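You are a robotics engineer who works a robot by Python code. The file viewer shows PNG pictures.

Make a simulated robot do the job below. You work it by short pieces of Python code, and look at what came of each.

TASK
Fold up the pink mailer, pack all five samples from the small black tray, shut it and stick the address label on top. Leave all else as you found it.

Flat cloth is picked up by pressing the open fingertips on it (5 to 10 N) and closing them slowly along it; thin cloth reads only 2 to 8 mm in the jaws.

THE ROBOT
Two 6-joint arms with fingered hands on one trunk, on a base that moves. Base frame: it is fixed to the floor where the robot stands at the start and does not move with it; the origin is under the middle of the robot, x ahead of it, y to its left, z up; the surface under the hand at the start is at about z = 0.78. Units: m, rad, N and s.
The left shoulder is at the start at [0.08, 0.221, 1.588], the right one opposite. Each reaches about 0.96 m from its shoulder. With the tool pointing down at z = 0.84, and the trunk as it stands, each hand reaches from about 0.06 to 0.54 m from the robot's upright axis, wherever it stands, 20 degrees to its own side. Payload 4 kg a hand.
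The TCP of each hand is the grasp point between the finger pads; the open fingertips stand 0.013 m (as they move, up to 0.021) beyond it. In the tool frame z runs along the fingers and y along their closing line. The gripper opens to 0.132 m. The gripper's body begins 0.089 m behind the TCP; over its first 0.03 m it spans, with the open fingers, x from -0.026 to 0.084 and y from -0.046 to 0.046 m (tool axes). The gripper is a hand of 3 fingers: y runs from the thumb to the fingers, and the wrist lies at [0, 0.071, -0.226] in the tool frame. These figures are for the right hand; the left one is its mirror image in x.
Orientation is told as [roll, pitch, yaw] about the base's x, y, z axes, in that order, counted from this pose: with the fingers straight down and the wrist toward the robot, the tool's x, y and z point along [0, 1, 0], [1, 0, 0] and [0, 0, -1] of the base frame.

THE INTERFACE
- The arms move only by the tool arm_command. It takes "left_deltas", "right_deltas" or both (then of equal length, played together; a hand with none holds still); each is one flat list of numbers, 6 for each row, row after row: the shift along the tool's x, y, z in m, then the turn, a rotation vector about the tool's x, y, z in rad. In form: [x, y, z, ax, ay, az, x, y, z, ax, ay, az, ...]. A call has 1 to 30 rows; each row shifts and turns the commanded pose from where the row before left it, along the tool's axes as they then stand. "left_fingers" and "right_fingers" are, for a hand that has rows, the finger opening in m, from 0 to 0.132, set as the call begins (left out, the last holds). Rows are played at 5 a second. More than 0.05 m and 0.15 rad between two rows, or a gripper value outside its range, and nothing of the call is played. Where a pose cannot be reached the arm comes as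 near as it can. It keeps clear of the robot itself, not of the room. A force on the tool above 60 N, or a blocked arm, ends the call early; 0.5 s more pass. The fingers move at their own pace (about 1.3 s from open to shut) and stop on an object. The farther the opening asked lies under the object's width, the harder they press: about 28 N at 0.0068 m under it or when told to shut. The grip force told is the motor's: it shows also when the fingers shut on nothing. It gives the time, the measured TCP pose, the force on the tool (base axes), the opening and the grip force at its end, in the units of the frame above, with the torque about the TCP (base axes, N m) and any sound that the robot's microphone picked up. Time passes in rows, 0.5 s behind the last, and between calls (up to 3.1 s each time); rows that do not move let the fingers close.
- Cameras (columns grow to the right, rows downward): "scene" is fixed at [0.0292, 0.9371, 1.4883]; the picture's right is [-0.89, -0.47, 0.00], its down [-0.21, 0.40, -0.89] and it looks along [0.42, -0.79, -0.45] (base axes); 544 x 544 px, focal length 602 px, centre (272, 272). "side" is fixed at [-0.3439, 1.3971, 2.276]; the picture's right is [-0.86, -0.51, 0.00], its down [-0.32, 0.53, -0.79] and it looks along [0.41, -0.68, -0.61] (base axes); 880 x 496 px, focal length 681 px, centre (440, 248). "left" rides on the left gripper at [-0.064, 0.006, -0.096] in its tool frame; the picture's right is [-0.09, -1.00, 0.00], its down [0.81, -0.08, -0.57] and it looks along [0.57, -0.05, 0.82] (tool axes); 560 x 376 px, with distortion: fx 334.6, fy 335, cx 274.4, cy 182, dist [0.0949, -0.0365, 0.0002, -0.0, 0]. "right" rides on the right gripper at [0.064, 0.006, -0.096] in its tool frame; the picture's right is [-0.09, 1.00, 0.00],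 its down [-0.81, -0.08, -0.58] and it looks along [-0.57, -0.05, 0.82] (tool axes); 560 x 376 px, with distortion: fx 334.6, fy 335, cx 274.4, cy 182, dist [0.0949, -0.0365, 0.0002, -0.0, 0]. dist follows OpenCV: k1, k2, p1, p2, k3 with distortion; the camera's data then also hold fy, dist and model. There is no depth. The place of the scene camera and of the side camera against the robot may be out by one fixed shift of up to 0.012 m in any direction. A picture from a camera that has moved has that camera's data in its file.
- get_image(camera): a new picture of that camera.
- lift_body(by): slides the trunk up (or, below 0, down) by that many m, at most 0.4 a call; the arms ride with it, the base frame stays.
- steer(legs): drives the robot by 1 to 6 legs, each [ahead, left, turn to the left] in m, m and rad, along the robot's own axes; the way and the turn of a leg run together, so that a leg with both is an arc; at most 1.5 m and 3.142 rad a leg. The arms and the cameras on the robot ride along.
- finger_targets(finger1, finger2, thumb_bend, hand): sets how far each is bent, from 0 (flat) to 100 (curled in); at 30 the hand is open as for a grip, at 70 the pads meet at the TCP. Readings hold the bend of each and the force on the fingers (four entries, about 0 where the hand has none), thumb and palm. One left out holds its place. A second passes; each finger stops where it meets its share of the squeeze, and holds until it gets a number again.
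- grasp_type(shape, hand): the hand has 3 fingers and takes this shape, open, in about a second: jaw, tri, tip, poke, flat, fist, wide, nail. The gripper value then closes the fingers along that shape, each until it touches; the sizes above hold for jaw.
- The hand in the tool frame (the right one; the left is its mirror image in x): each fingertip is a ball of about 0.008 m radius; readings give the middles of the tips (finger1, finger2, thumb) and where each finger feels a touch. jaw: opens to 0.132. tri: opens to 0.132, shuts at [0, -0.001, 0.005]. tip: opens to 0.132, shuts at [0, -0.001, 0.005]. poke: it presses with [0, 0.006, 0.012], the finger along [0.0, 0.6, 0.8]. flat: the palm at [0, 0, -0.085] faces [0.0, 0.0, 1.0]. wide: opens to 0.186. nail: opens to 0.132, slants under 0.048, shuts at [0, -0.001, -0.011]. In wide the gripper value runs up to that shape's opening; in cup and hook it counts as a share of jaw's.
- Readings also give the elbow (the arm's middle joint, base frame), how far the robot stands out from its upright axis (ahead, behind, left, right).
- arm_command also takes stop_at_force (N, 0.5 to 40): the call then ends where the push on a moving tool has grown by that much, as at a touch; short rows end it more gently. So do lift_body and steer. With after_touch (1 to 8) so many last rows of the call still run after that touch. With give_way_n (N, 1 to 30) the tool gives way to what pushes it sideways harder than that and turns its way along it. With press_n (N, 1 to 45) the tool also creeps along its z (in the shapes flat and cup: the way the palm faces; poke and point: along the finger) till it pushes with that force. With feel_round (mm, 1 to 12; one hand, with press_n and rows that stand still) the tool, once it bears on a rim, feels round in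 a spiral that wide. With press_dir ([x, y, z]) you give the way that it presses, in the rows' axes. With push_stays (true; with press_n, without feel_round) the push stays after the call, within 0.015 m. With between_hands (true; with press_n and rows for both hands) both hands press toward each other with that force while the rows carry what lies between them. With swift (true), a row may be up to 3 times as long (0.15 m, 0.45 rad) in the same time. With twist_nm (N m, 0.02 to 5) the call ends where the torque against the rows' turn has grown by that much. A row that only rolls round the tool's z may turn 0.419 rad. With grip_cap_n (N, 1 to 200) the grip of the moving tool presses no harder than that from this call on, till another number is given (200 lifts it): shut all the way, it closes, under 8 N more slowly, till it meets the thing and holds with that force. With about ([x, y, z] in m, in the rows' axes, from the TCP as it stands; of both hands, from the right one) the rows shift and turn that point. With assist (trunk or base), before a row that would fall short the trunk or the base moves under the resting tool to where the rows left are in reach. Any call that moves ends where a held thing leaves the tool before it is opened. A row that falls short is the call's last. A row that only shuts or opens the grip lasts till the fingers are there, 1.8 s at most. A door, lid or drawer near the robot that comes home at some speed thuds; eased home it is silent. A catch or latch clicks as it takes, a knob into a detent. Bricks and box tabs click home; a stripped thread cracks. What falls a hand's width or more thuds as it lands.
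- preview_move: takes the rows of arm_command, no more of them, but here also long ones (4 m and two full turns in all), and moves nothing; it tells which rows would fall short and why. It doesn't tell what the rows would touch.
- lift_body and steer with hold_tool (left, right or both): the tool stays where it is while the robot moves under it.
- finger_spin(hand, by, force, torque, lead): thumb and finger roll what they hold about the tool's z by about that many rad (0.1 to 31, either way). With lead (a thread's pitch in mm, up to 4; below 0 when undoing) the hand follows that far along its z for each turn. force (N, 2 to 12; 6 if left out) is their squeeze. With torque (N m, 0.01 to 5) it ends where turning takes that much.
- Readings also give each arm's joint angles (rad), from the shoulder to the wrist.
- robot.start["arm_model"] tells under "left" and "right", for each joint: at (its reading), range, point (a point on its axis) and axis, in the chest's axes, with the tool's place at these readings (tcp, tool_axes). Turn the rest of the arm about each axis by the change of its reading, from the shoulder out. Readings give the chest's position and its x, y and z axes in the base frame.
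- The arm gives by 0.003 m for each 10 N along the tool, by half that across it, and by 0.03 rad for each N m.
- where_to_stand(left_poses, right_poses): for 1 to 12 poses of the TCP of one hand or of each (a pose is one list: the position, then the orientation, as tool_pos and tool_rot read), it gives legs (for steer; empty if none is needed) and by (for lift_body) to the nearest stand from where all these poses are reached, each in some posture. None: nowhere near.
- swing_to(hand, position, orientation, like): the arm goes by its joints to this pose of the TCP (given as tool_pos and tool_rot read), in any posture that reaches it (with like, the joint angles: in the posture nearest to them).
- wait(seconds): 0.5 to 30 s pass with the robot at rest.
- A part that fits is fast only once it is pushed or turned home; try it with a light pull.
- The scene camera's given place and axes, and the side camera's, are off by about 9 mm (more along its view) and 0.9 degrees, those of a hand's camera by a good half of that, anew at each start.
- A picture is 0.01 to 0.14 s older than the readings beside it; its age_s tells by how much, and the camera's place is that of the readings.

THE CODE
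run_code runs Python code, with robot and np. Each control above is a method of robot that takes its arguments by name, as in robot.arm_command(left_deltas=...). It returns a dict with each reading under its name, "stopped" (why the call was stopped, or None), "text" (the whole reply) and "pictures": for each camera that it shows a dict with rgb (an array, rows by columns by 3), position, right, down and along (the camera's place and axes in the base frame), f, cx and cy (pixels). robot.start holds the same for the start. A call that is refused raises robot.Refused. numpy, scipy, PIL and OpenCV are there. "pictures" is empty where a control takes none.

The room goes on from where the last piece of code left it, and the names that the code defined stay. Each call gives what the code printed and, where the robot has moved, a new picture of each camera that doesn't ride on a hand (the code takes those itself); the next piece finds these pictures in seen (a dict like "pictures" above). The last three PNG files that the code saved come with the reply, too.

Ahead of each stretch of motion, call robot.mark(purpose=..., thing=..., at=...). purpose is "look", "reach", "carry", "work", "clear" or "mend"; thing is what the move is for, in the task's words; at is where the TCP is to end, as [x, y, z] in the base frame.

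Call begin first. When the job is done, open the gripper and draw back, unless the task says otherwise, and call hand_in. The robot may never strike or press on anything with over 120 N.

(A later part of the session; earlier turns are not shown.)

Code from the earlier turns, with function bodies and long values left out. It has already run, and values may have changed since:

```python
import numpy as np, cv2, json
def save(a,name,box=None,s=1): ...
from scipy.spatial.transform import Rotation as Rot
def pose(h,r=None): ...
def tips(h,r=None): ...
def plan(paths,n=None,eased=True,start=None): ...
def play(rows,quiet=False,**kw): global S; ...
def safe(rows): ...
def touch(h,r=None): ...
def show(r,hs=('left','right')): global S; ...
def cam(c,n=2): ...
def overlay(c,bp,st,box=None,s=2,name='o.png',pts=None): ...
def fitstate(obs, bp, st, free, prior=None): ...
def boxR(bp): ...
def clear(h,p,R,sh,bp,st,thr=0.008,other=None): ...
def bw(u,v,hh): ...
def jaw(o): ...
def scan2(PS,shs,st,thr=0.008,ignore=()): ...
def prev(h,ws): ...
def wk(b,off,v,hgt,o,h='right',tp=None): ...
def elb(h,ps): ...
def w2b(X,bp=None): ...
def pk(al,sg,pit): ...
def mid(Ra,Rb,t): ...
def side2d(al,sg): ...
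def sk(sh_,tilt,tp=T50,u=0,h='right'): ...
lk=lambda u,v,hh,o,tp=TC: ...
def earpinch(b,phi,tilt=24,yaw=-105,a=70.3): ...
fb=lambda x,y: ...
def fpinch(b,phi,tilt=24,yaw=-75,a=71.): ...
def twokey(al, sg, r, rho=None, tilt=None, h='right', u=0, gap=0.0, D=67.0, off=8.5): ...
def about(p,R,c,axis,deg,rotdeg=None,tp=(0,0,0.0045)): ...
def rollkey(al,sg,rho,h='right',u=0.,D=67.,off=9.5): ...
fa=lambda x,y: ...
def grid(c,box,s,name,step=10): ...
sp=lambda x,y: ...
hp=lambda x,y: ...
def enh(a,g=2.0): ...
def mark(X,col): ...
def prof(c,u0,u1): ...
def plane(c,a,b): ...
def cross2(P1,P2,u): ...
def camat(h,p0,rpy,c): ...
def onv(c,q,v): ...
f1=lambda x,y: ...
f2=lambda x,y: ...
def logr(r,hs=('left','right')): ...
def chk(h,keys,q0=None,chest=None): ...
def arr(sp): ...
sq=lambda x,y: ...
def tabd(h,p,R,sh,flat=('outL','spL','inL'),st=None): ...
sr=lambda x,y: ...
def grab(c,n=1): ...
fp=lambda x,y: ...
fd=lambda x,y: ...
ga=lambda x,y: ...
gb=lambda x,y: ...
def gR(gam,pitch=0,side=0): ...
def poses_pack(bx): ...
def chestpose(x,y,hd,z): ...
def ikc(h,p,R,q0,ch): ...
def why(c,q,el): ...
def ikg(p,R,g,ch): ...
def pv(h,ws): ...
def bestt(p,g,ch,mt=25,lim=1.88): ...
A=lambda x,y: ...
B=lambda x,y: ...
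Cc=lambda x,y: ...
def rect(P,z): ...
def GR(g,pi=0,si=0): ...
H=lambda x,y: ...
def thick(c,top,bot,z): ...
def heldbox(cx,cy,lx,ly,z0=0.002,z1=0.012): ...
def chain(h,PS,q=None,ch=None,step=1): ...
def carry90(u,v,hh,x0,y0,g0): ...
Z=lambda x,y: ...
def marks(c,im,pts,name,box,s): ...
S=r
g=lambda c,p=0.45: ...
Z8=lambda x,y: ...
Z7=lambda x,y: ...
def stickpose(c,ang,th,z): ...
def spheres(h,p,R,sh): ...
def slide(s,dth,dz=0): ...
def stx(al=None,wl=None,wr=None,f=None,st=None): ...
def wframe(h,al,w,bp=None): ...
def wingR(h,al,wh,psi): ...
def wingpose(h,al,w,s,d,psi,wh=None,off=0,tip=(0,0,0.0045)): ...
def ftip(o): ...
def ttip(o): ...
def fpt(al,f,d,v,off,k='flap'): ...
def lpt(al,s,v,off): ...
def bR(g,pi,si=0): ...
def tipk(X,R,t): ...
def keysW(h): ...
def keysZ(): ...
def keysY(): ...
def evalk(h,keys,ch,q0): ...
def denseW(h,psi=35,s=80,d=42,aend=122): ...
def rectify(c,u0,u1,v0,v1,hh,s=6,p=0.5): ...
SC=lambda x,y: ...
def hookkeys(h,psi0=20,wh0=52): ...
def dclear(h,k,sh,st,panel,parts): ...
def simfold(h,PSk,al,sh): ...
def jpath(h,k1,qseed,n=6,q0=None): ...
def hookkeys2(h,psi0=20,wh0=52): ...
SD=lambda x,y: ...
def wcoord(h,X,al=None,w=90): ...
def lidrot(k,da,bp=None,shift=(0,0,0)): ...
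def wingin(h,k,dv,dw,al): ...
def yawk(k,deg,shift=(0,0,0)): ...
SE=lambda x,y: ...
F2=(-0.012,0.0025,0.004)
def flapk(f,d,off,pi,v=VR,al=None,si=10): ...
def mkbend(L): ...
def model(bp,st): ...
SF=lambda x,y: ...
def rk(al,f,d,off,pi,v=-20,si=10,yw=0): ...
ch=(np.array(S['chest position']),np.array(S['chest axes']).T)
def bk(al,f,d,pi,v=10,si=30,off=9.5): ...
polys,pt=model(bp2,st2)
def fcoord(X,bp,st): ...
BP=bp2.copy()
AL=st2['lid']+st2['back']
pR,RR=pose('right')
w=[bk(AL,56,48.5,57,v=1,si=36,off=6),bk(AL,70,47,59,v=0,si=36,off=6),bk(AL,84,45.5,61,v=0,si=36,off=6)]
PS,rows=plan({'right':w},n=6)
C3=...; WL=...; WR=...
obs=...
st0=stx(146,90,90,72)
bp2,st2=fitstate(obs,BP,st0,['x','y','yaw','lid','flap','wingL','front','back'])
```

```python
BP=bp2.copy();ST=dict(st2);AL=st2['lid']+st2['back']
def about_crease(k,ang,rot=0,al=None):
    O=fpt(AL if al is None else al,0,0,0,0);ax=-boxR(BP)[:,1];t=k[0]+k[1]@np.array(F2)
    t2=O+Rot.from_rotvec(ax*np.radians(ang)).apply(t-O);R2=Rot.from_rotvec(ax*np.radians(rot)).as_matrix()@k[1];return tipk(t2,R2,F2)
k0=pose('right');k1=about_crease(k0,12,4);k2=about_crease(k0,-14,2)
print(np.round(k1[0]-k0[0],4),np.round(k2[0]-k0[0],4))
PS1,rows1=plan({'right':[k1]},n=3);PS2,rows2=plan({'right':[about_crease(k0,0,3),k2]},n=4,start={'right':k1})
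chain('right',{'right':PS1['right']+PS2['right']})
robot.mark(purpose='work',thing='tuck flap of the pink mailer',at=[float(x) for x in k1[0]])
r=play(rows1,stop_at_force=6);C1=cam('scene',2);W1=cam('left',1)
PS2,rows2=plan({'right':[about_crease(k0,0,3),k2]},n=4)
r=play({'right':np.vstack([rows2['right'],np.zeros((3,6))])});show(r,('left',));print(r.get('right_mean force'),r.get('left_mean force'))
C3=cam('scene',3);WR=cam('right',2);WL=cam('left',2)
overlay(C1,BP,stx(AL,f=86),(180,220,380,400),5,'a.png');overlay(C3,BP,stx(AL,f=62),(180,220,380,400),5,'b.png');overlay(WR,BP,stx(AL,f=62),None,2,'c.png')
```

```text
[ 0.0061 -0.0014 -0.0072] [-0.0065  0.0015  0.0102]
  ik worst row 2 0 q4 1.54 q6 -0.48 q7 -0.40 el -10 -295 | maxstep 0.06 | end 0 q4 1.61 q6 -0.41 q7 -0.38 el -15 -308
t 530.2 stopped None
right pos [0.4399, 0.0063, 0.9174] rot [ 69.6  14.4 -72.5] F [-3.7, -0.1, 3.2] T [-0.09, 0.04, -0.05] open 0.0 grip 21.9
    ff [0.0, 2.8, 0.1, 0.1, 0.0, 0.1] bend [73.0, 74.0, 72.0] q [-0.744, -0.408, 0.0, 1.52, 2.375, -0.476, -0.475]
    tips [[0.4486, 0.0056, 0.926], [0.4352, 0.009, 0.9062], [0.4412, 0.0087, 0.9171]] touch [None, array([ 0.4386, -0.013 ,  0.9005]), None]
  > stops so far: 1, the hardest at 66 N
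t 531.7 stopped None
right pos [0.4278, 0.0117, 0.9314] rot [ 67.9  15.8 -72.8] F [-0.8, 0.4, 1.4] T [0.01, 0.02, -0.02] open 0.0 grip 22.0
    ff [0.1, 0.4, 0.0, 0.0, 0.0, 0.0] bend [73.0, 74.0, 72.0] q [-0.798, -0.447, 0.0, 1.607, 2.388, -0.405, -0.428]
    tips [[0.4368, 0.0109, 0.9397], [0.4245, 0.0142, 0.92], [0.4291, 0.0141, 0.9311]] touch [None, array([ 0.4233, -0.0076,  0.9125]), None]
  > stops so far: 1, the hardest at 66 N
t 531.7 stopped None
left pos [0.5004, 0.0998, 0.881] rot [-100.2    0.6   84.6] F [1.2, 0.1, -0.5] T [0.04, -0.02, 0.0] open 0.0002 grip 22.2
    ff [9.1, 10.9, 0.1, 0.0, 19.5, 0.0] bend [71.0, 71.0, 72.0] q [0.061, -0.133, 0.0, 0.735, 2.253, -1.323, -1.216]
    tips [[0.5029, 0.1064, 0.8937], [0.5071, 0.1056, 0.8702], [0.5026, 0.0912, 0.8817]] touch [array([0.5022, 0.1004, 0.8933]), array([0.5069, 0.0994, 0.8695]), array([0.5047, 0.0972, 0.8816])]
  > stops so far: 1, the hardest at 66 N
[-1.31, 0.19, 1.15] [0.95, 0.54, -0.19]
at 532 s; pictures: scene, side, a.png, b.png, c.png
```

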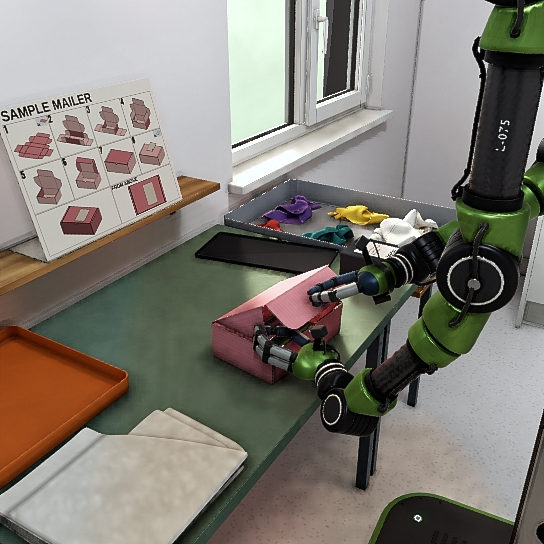

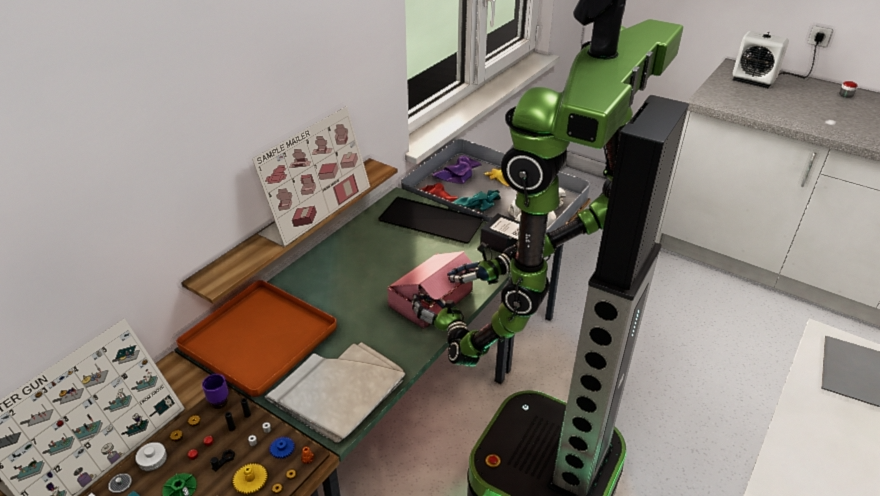

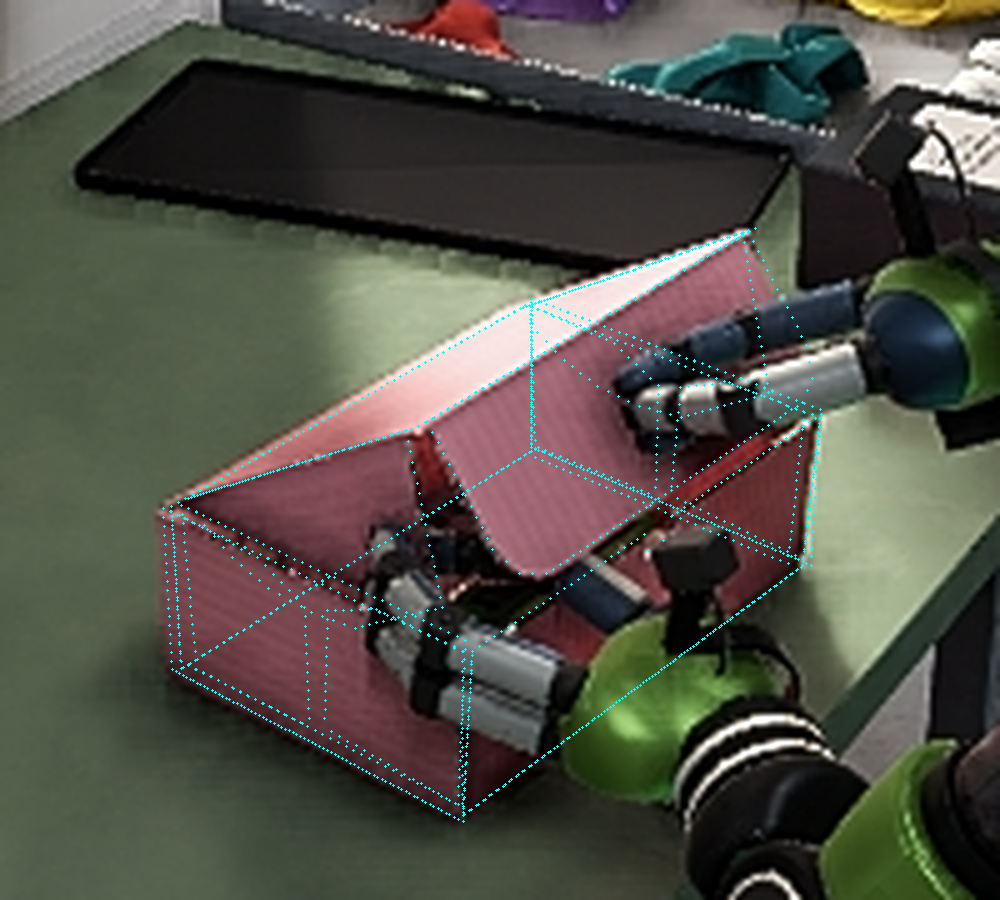

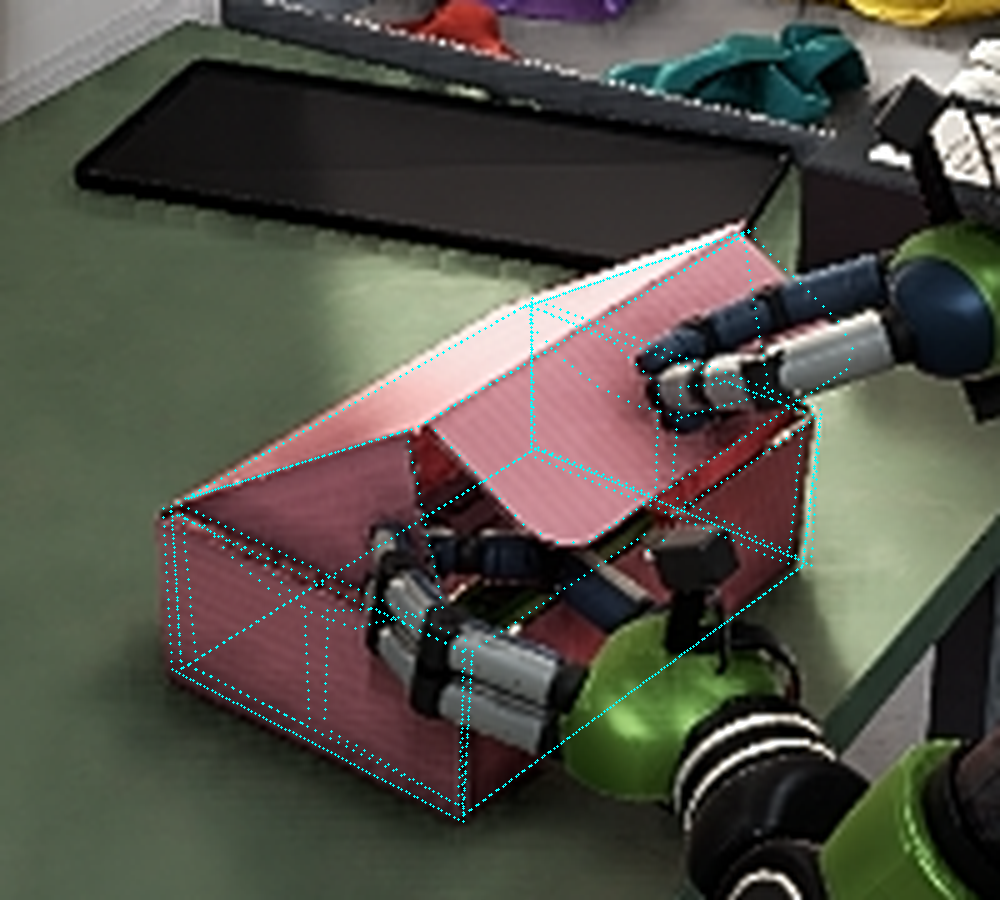

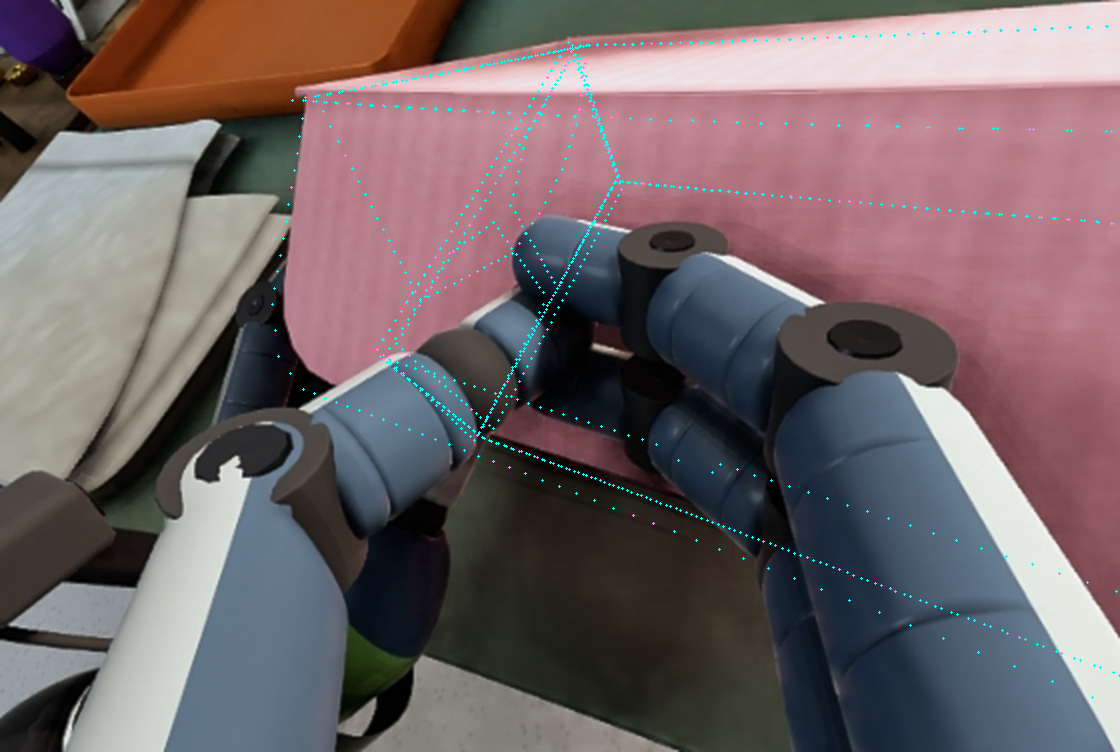

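```python
BP=np.array([0.5195,-0.0132,np.radians(-10.7)]);ST=stx(147,f=60);AL=147
overlay(C3,BP,ST,(180,220,380,400),5,'b.png');overlay(WR,BP,ST,None,2,'c.png');overlay(WL,BP,ST,None,2,'a.png')
pL,RL=pose('left');print(w2b(pL))
B=boxR(BP)
e1=(pL+B@np.array([-0.012,0.001,0.006]),RL);e2=(pL+B@np.array([-0.042,0.004,0.009]),RL);e3=(bw(-92,150,113),bR(90,97,4));e4=(bw(-80,200,125),bR(90,88,2))
t1=(bw(10,215,160),bR(90,58,-4));t2=(bw(105,130,150),bR(90,30,-12));t3=(bw(120,40,105),bR(90,22,-12));stop=tipk(bw(103,2,62),bR(90,20,-12),(0.012,0.0025,0.004))
PSa,rowsa=plan({'left':[e1,e2,e3,e4]},n=9)
scan2(PSa,{'left':jaw(0.02),'right':jaw(0)},ST);oa=chain('left',PSa)
PSb,rowsb=plan({'left':[t1,t2,t3,stop]},n=14,start={'left':e4})
scan2(PSb,{'left':jaw(0.01),'right':jaw(0)},ST,thr=0.015)
_,qe,_=ikc('left',*e4,S['left_joint angles'],ch);ob=chain('left',PSb,q=list(qe));print(len(rowsa['left']),len(rowsb['left']))
print([o[3] for o in ob][::2])
```

```text
[-39.7 107.5 101. ]
  near: {('l', 'wrist', 'table'): (5.2, 0), ('l', 'th', 'front'): (2.1, 0), ('l', 'f1tip', 'wingL'): (4.2, 0), ('l', 'f2tip', 'wingL'): (4.5, 0), ('l', 'thtip', 'wingL'): (0.3, 1), ('l', 'f2tip', 'efL'): (3.9, 0), ('l', 'f2', 'efL'): (6.5, 0), ('l', 'f2tip', 'outL'): (0.9, 0), ('l', 'f2', 'outL'): (2.8, 0), ('l', 'f2tip', 'spL'): (0.9, 0), ('l', 'f2', 'spL'): (2.8, 0), ('l', 'f2tip', 'inL'): (3.9, 0), ('l', 'th', 'wingL'): (7.8, 1)}
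  ik worst row 8 0 q4 1.18 q6 -1.55 q7 -0.67 el 21 176 | maxstep 0.18 | end 0 q4 1.21 q6 -1.55 q7 -0.63 el 23 176
  near: {('l', 'f2', 'back'): (6.6, 14), ('l', 'f2', 'lid'): (6.6, 14)}
  ik worst row 13 0 q4 1.06 q6 -1.23 q7 1.08 el 212 197 | maxstep 0.22 | end 0 q4 1.02 q6 -1.20 q7 1.07 el 214 194
9 14
['0 q4 1.21 q6 -1.55 q7 -0.63 el 23 176', '0 q4 1.37 q6 -1.48 q7 -0.40 el 14 175', '0 q4 1.57 q6 -1.41 q7 0.04 el 21 191', '0 q4 1.59 q6 -1.47 q7 0.44 el 68 219', '0 q4 1.47 q6 -1.49 q7 0.80 el 140 236', '0 q4 1.33 q6 -1.45 q7 1.03 el 183 226', '0 q4 1.12 q6 -1.28 q7 1.09 el 209 204', '0 q4 1.02 q6 -1.20 q7 1.07 el 214 194']
at 532 s; pictures: b.png, c.png, a.png
```

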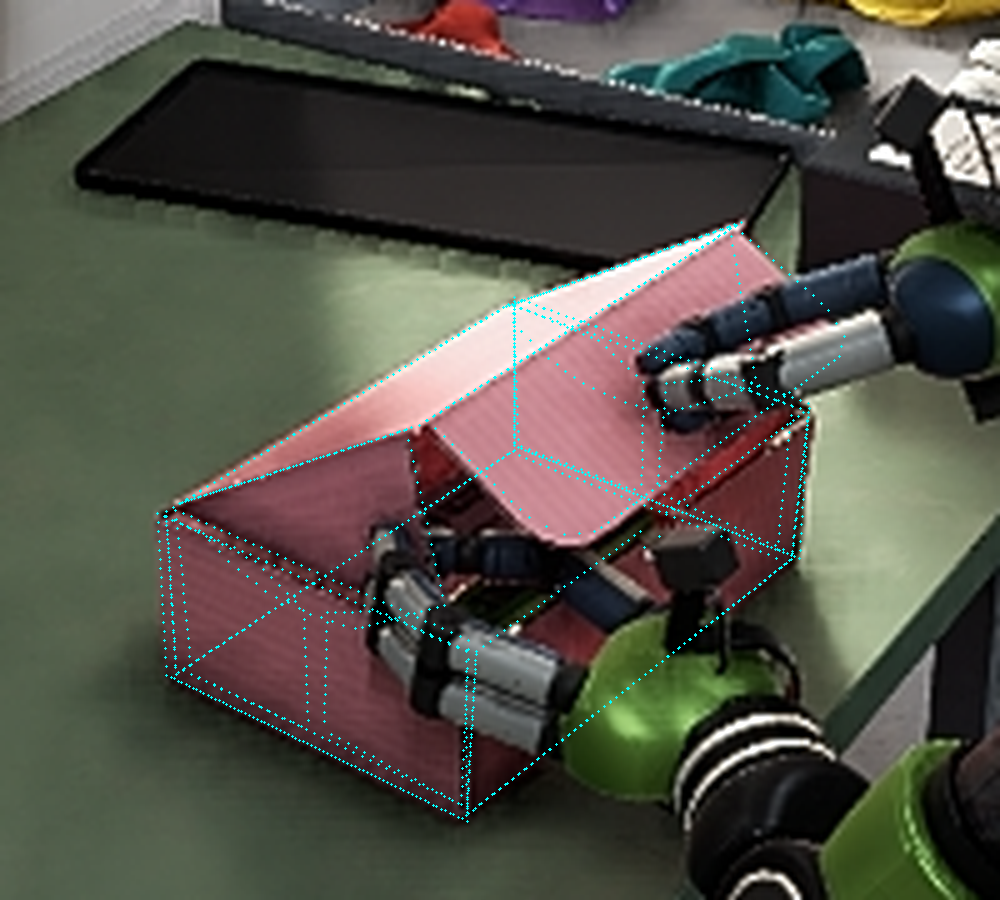

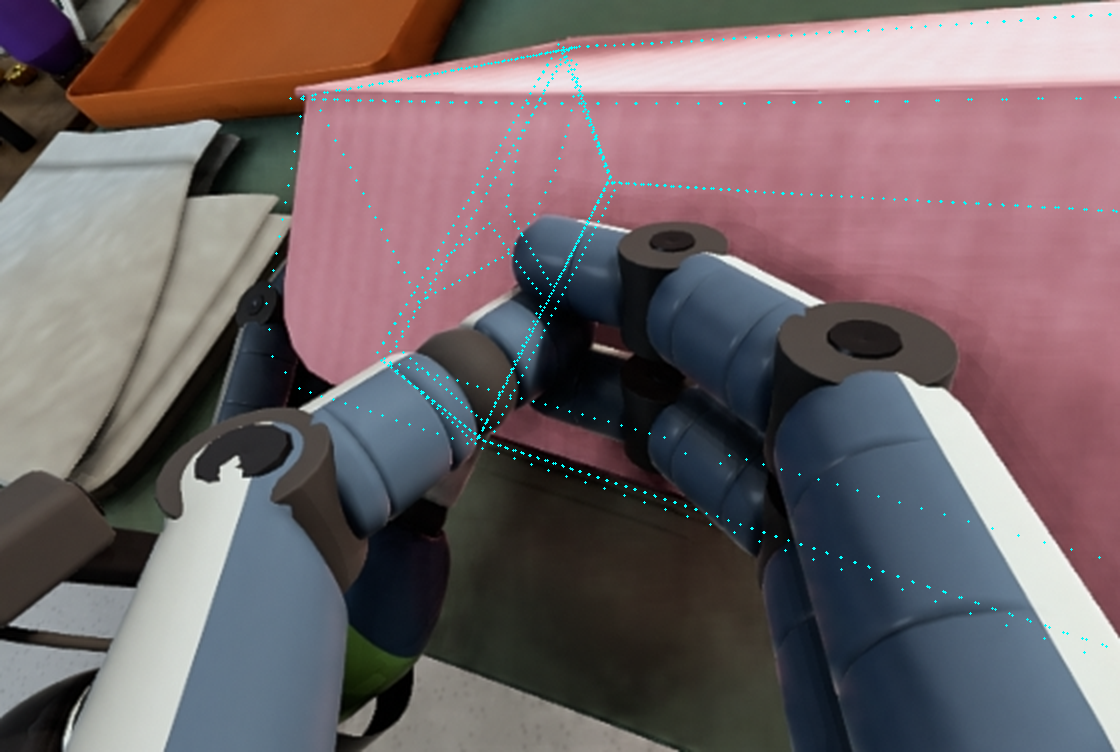

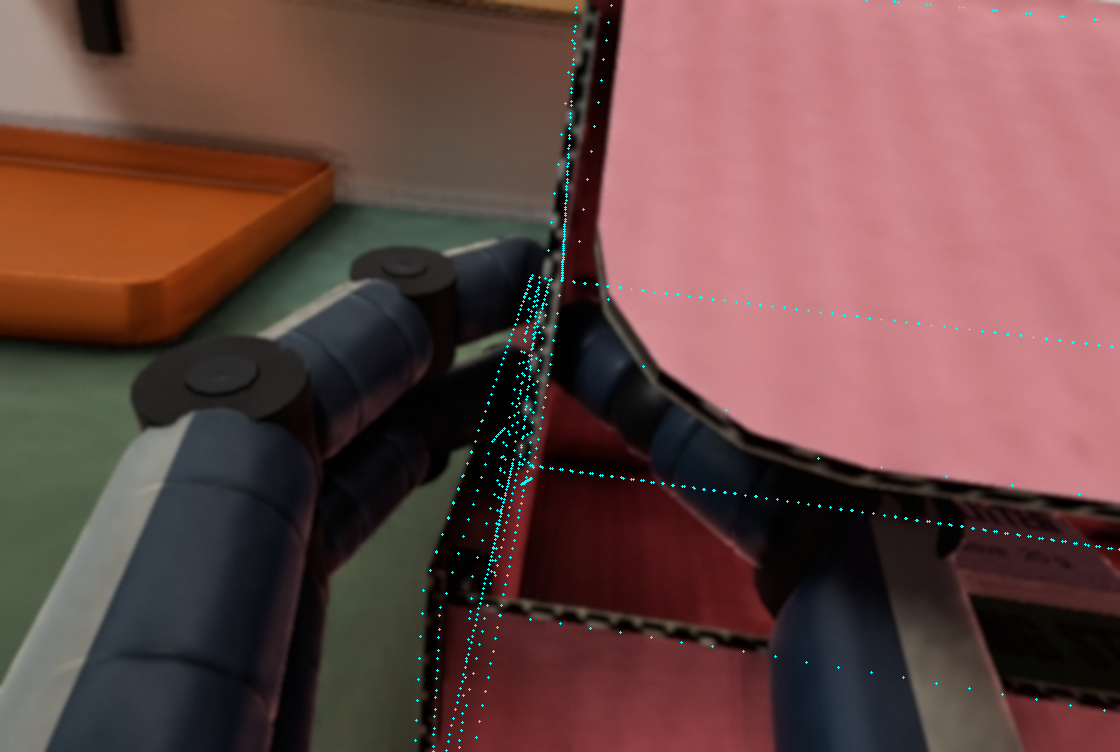

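```python
e1=(pL+B@np.array([-0.012,0.0,0.006]),RL);e2=(pL+B@np.array([-0.043,0.002,0.009]),RL)
PSa,rowsa=plan({'left':[e1,e2,e3,e4]},n=10)
rowsa={'left':np.vstack([np.zeros((1,6)),rowsa['left']])}
if safe(rowsa):
    robot.mark(purpose='reach',thing='back wall of the pink mailer',at=[float(x) for x in stop[0]])
    r=play(rowsa,left_fingers=0.026);show(r,('right',))
    C3=cam('scene',3);WR=cam('right',2);WL=cam('left',2)
    overlay(C3,BP,ST,(180,220,380,400),5,'a.png');overlay(WL,BP,ST,None,2,'b.png');overlay(WR,BP,ST,None,2,'c.png')
```

```text
t 535.4 stopped None
left pos [0.4762, 0.1994, 0.9037] rot [-88.   -0.1  81.1] F [0.4, 0.3, 0.6] T [-0.03, 0.03, 0.01] open 0.0263 grip 0.1
    ff [0.1, 0.0, 0.0, 0.0, 0.0, 0.0] bend [62.0, 63.0, 62.0] q [0.752, -0.291, 0.0, 1.211, 1.525, -1.585, -0.632]
    tips [[0.4846, 0.2189, 0.9152], [0.483, 0.2194, 0.891], [0.4772, 0.1772, 0.9037]] touch None
  > stops so far: 1, the hardest at 66 N
t 535.4 stopped None
right pos [0.4278, 0.0117, 0.9318] rot [ 67.9  15.8 -72.8] F [-1.5, 0.6, 1.3] T [0.01, 0.04, 0.01] open 0.0 grip 21.3
    ff [0.0, 0.4, 0.0, 0.0, 0.0, 0.1] bend [73.0, 74.0, 72.0] q [-0.798, -0.445, 0.0, 1.609, 2.388, -0.405, -0.428]
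    tips [[0.4368, 0.0109, 0.9401], [0.4245, 0.0142, 0.9204], [0.4291, 0.0141, 0.9315]] touch [None, array([ 0.4234, -0.0082,  0.9131]), None]
  > stops so far: 1, the hardest at 66 N
at 535 s; pictures: scene, side, a.png, b.png, c.png
```

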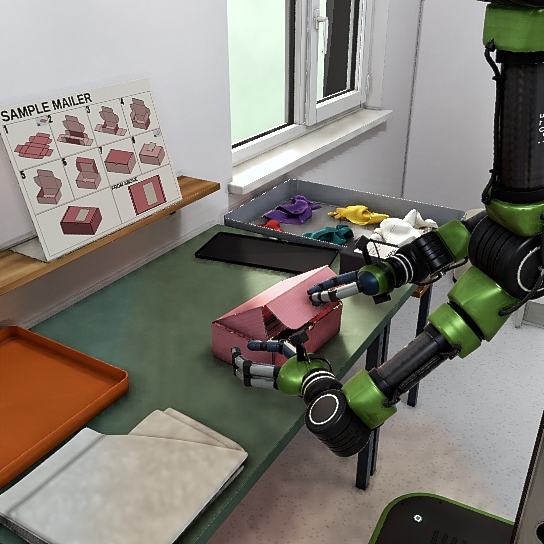

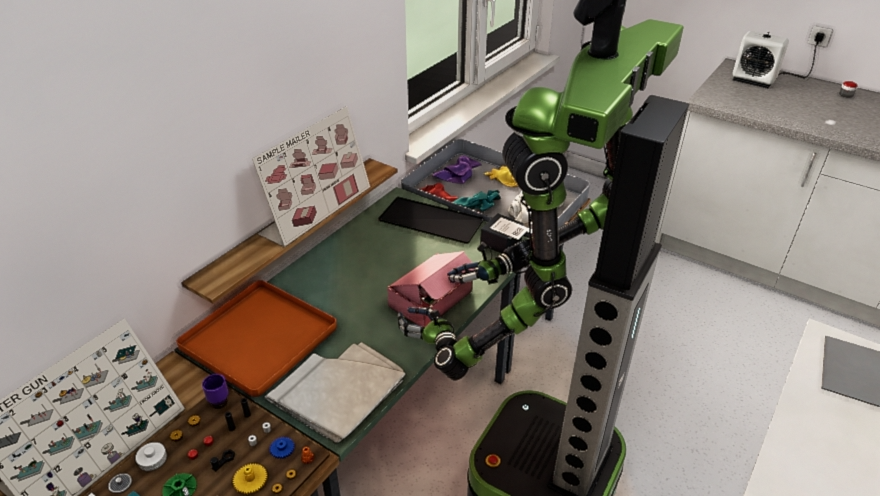

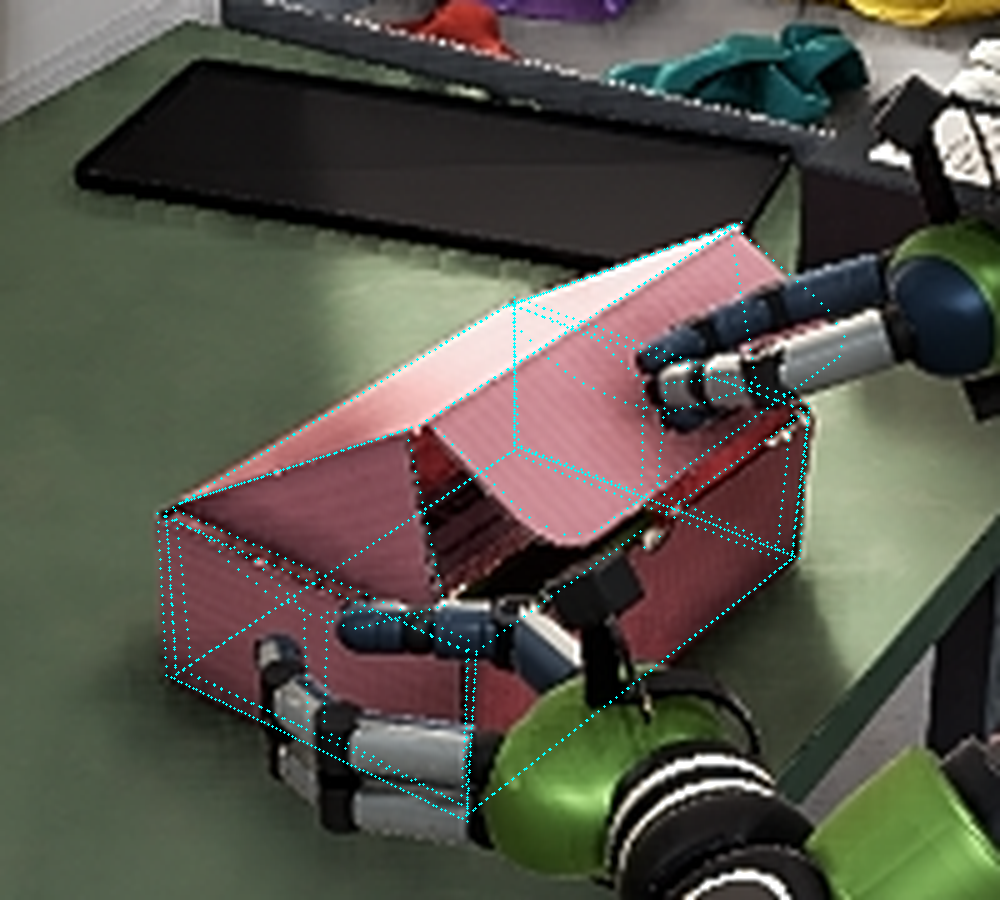

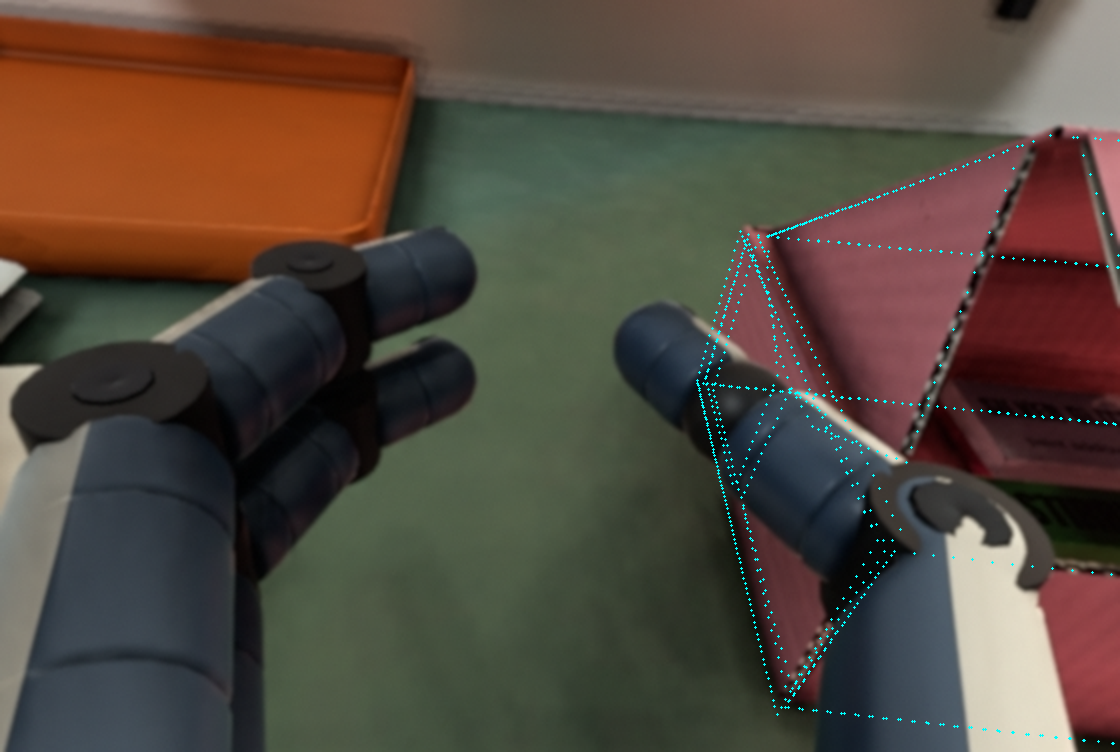

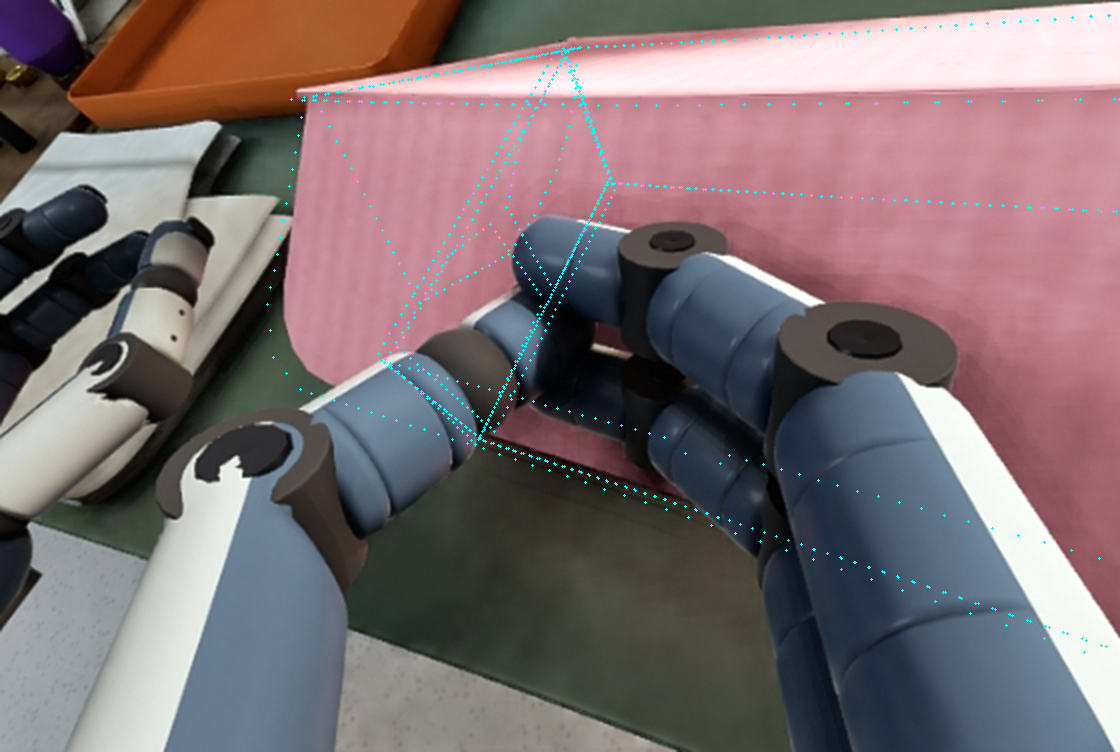

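```python
t3=(bw(120,20,105),bR(90,22,-12));stop=tipk(bw(99.5,-22,62),bR(90,20,-12),(0.012,0.0025,0.004))
sp=spheres('left',*stop,jaw(0));print([(w2b(c).tolist(),round(r*1000,1)) for c,r in sp['f2tip']+sp['f2'][:7]])
PSb,rowsb=plan({'left':[t1,t2,t3,stop]},n=15)
scan2(PSb,{'left':jaw(0.0),'right':jaw(0)},ST,thr=0.015);ob=chain('left',PSb)
if safe(rowsb):
    robot.mark(purpose='reach',thing='back wall of the pink mailer',at=[float(x) for x in stop[0]])
    r=play(rowsb,left_fingers=0.0);show(r,('right',))
    C3=cam('scene',3);WR=cam('right',2);WL=cam('left',2)
    overlay(C3,BP,ST,(180,220,380,400),5,'a.png');overlay(WL,BP,ST,None,2,'b.png');overlay(WR,BP,ST,None,2,'c.png')
```

```text
[([99.2, -21.8, 62.9], 8.0), ([96.6, -9.0, 70.0], np.float64(9.0)), ([95.3, -2.5, 73.5], np.float64(9.5)), ([95.3, -2.5, 73.5], np.float64(9.5)), ([92.3, 4.1, 81.8], np.float64(10.0)), ([89.3, 10.8, 90.0], np.float64(10.5)), ([86.3, 17.4, 98.3], np.float64(11.0)), ([86.3, 17.4, 98.3], np.float64(11.0))]
  near: {('l', 'f2', 'back'): (3.7, 15), ('l', 'f2', 'lid'): (3.7, 15), ('l', 'f2tip', 'back'): (12.6, 15)}
  ik worst row 13 0 q4 1.12 q6 -1.24 q7 1.11 el 207 197 | maxstep 0.22 | end 0 q4 1.03 q6 -1.16 q7 1.10 el 209 188
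t 539.0 stopped None
left pos [0.6247, -0.0568, 0.8516] rot [-20.4  11.5  75.4] F [-0.7, 0.4, -0.4] T [0.0, 0.0, 0.03] open 0.0 grip 22.4
    ff [0.0, 0.0, 0.0, 0.0, 0.0, 0.0] bend [72.0, 72.0, 72.0] q [-0.25, 0.257, 0.0, 1.065, 1.004, -1.164, 1.114]
    tips [[0.6371, -0.0585, 0.8511], [0.6153, -0.0527, 0.8439], [0.6246, -0.0573, 0.8506]] touch None
  > stops so far: 1, the hardest at 66 N
t 539.0 stopped None
right pos [0.4286, 0.0117, 0.9325] rot [ 67.9  15.9 -72.8] F [0.1, 0.7, 1.7] T [-0.03, 0.04, -0.02] open 0.0 grip 21.8
    ff [0.0, 0.4, 0.0, 0.1, 0.0, 0.1] bend [73.0, 74.0, 72.0] q [-0.798, -0.447, 0.0, 1.609, 2.389, -0.405, -0.429]
    tips [[0.4376, 0.0109, 0.9408], [0.4253, 0.0143, 0.9212], [0.4299, 0.0141, 0.9322]] touch [None, array([ 0.4247, -0.008 ,  0.914 ]), None]
  > stops so far: 1, the hardest at 66 N
at 539 s; pictures: scene, side, a.png, b.png, c.png
```

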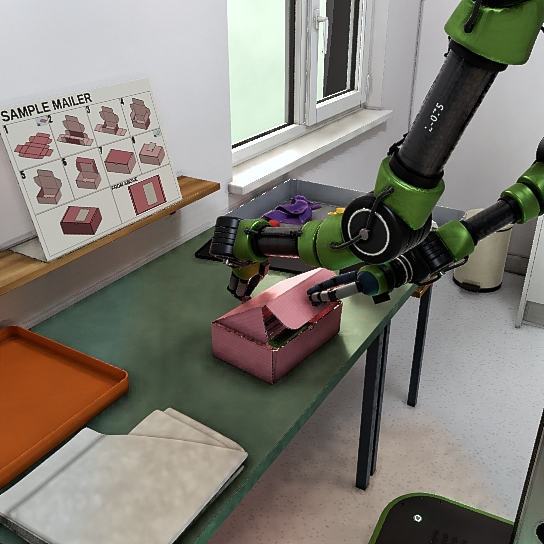

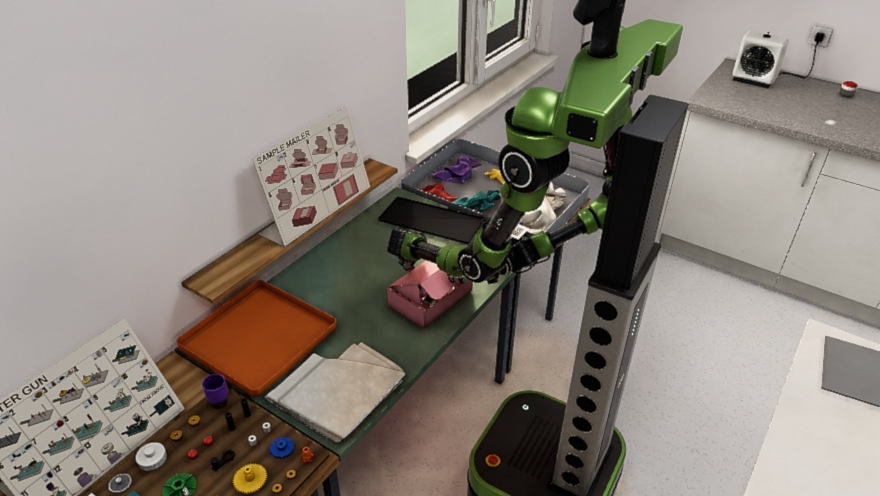

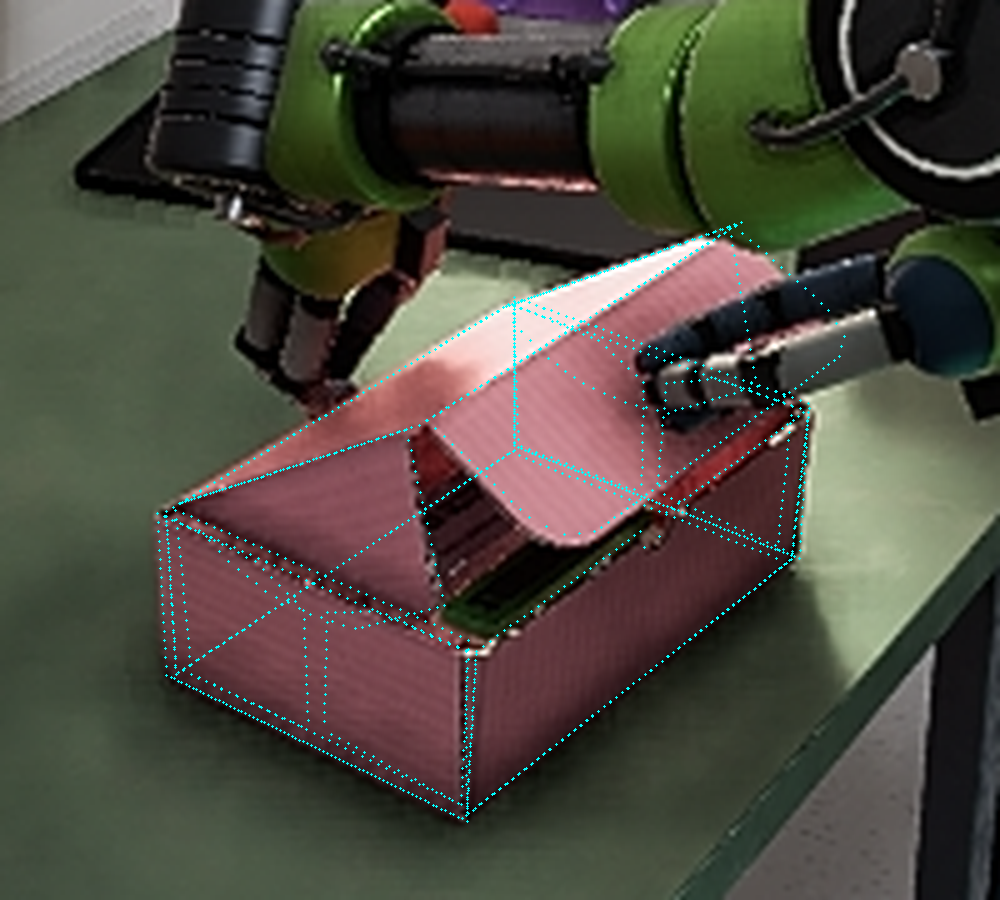

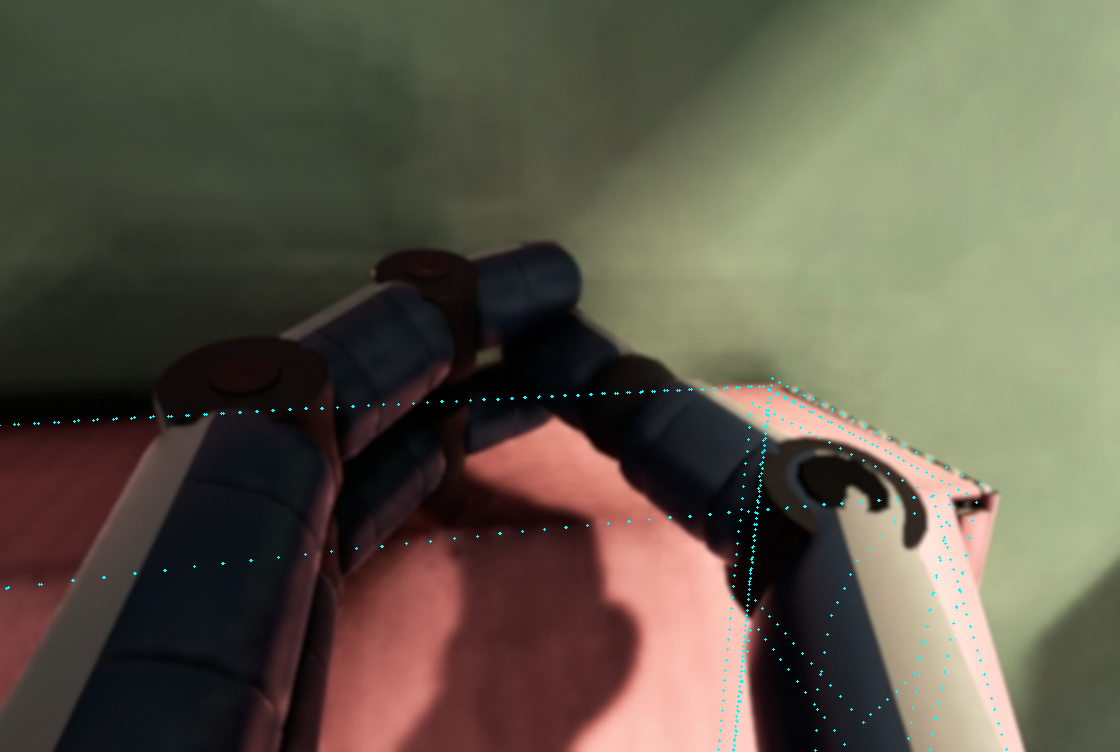

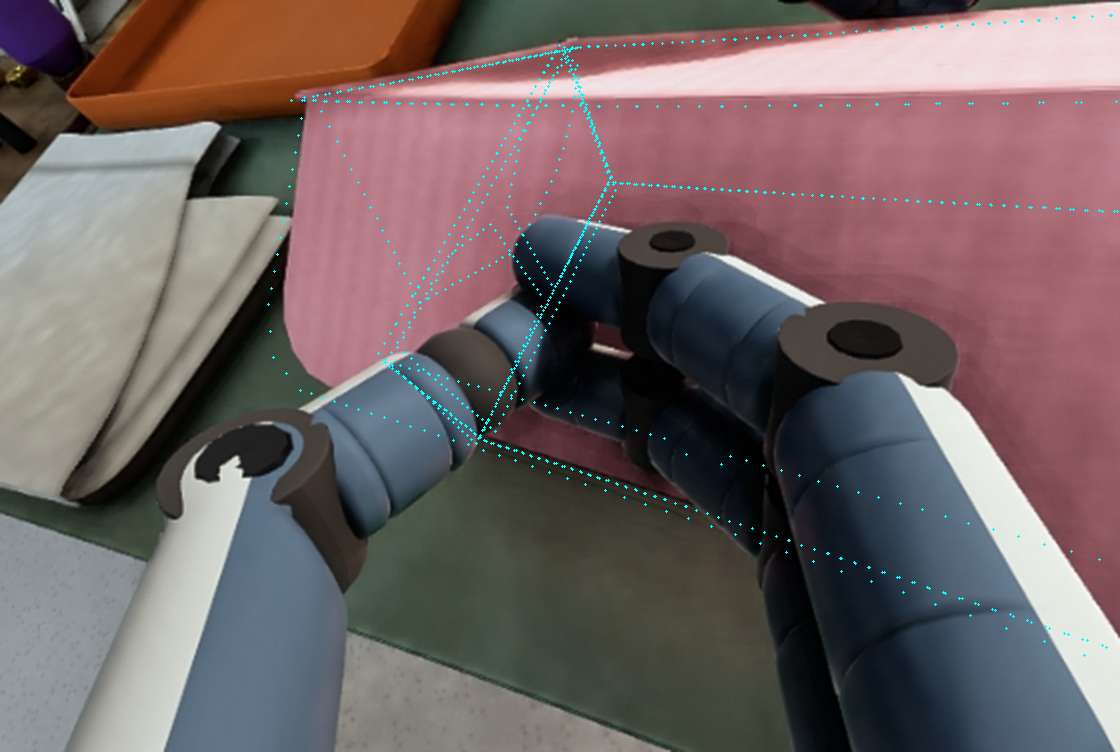

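```python
k0=pose('right');print([fcoord(t,BP,ST) for t in tips('right')])
BP0=BP.copy();BP=BP+np.r_[boxR(BP)[:2,0]*0.003,0]
def rk2(al,f,d,off,rot,v=None):
    R2=Rot.from_rotvec(-boxR(BP)[:,1]*np.radians(rot)).as_matrix()@k0[1];return tipk(fpt(al,f,d,V2 if v is None else v,off),R2,F2)
V2=w2b(k0[0]+k0[1]@np.array(F2),BP0)[1];print(V2,fcoord(k0[0]+k0[1]@np.array(F2),BP0,ST))
w=[rk2(146.5,76,49,8,3),rk2(146.5,91,47.5,8,7),rk2(146.5,106,46,8.5,11)]
PS,rows=plan({'right':w},n=6);o=chain('right',PS);print([np.round(ikc('right',*k,S['right_joint angles'],ch)[1],2) for k in (w[-1],rk2(158,98,46,8.5,12))])
print(clear('right',*w[-1],jaw(0),BP,stx(146.5,f=106),other=spheres('left',*pose('left'),jaw(0))))
if safe(rows):
    robot.mark(purpose='work',thing='tuck flap of the pink mailer',at=[float(x) for x in w[-1][0]])
    r=play({'right':np.vstack([rows['right'],np.zeros((2,6))])},stop_at_force=10);show(r,('left',));print(r.get('right_mean force'),r.get('left_mean force'))
    C3=cam('scene',3);WR=cam('right',2);WL=cam('left',2);ST=stx(146.5,f=106)
    overlay(C3,BP,ST,(180,220,380,400),5,'a.png');overlay(WL,BP,ST,None,2,'b.png');overlay(WR,BP,ST,None,2,'c.png')
```

```text
[array([33. ,  8.5, 15.5]), array([53.2,  9.5,  3.8]), array([44.1, 10.2, 11.6])]
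8.1 [51.6  8.1  1.3]
  ik worst row 3 0 q4 1.50 q6 -0.50 q7 -0.57 el -5 -293 | maxstep 0.08 | end 0 q4 1.39 q6 -0.60 q7 -0.73 el 5 -278
[array([-0.7 , -0.35,  0.  ,  1.39,  2.47, -0.6 , -0.72]), array([-0.75, -0.31,  0.  ,  1.24,  2.63, -0.66, -0.9 ])]
[('f2', 'flap', 2.1), ('thtip', 'flap', 3.5), ('f1', 'flap', 2.8), ('f2tip', 'flap', 0.4), ('f1tip', 'flap', 1.0)]
t 541.0 stopped None
right pos [0.4542, 0.0063, 0.9146] rot [ 77.5  10.7 -70.8] F [-3.3, 2.0, 1.7] T [0.03, 0.06, -0.06] open 0.0 grip 22.0
    ff [0.0, 2.7, 0.0, 0.0, 0.0, 0.1] bend [73.0, 74.0, 72.0] q [-0.721, -0.358, 0.0, 1.4, 2.494, -0.581, -0.74]
    tips [[0.4615, 0.0058, 0.9244], [0.4517, 0.0087, 0.9033], [0.4555, 0.0087, 0.9145]] touch [None, array([ 0.4548, -0.0131,  0.8988]), None]
  > stops so far: 1, the hardest at 66 N
t 541.0 stopped None
left pos [0.625, -0.0572, 0.8526] rot [-20.4  11.5  75.2] F [2.4, -0.2, -0.5] T [0.04, 0.07, -0.1] open 0.0 grip 22.1
    ff [0.0, 3.0, 0.1, 0.0, 0.1, 0.1] bend [72.0, 72.0, 72.0] q [-0.25, 0.26, 0.0, 1.061, 1.005, -1.166, 1.11]
    tips [[0.6374, -0.0589, 0.8521], [0.6156, -0.0531, 0.8449], [0.6249, -0.0577, 0.8516]] touch [None, array([ 0.6085, -0.0227,  0.8607]), None]
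  > stops so far: 1, the hardest at 66 N
[-4.12, 0.99, 1.33] [3.08, -0.74, 0.01]
at 541 s; pictures: scene, side, a.png, b.png, c.png
```

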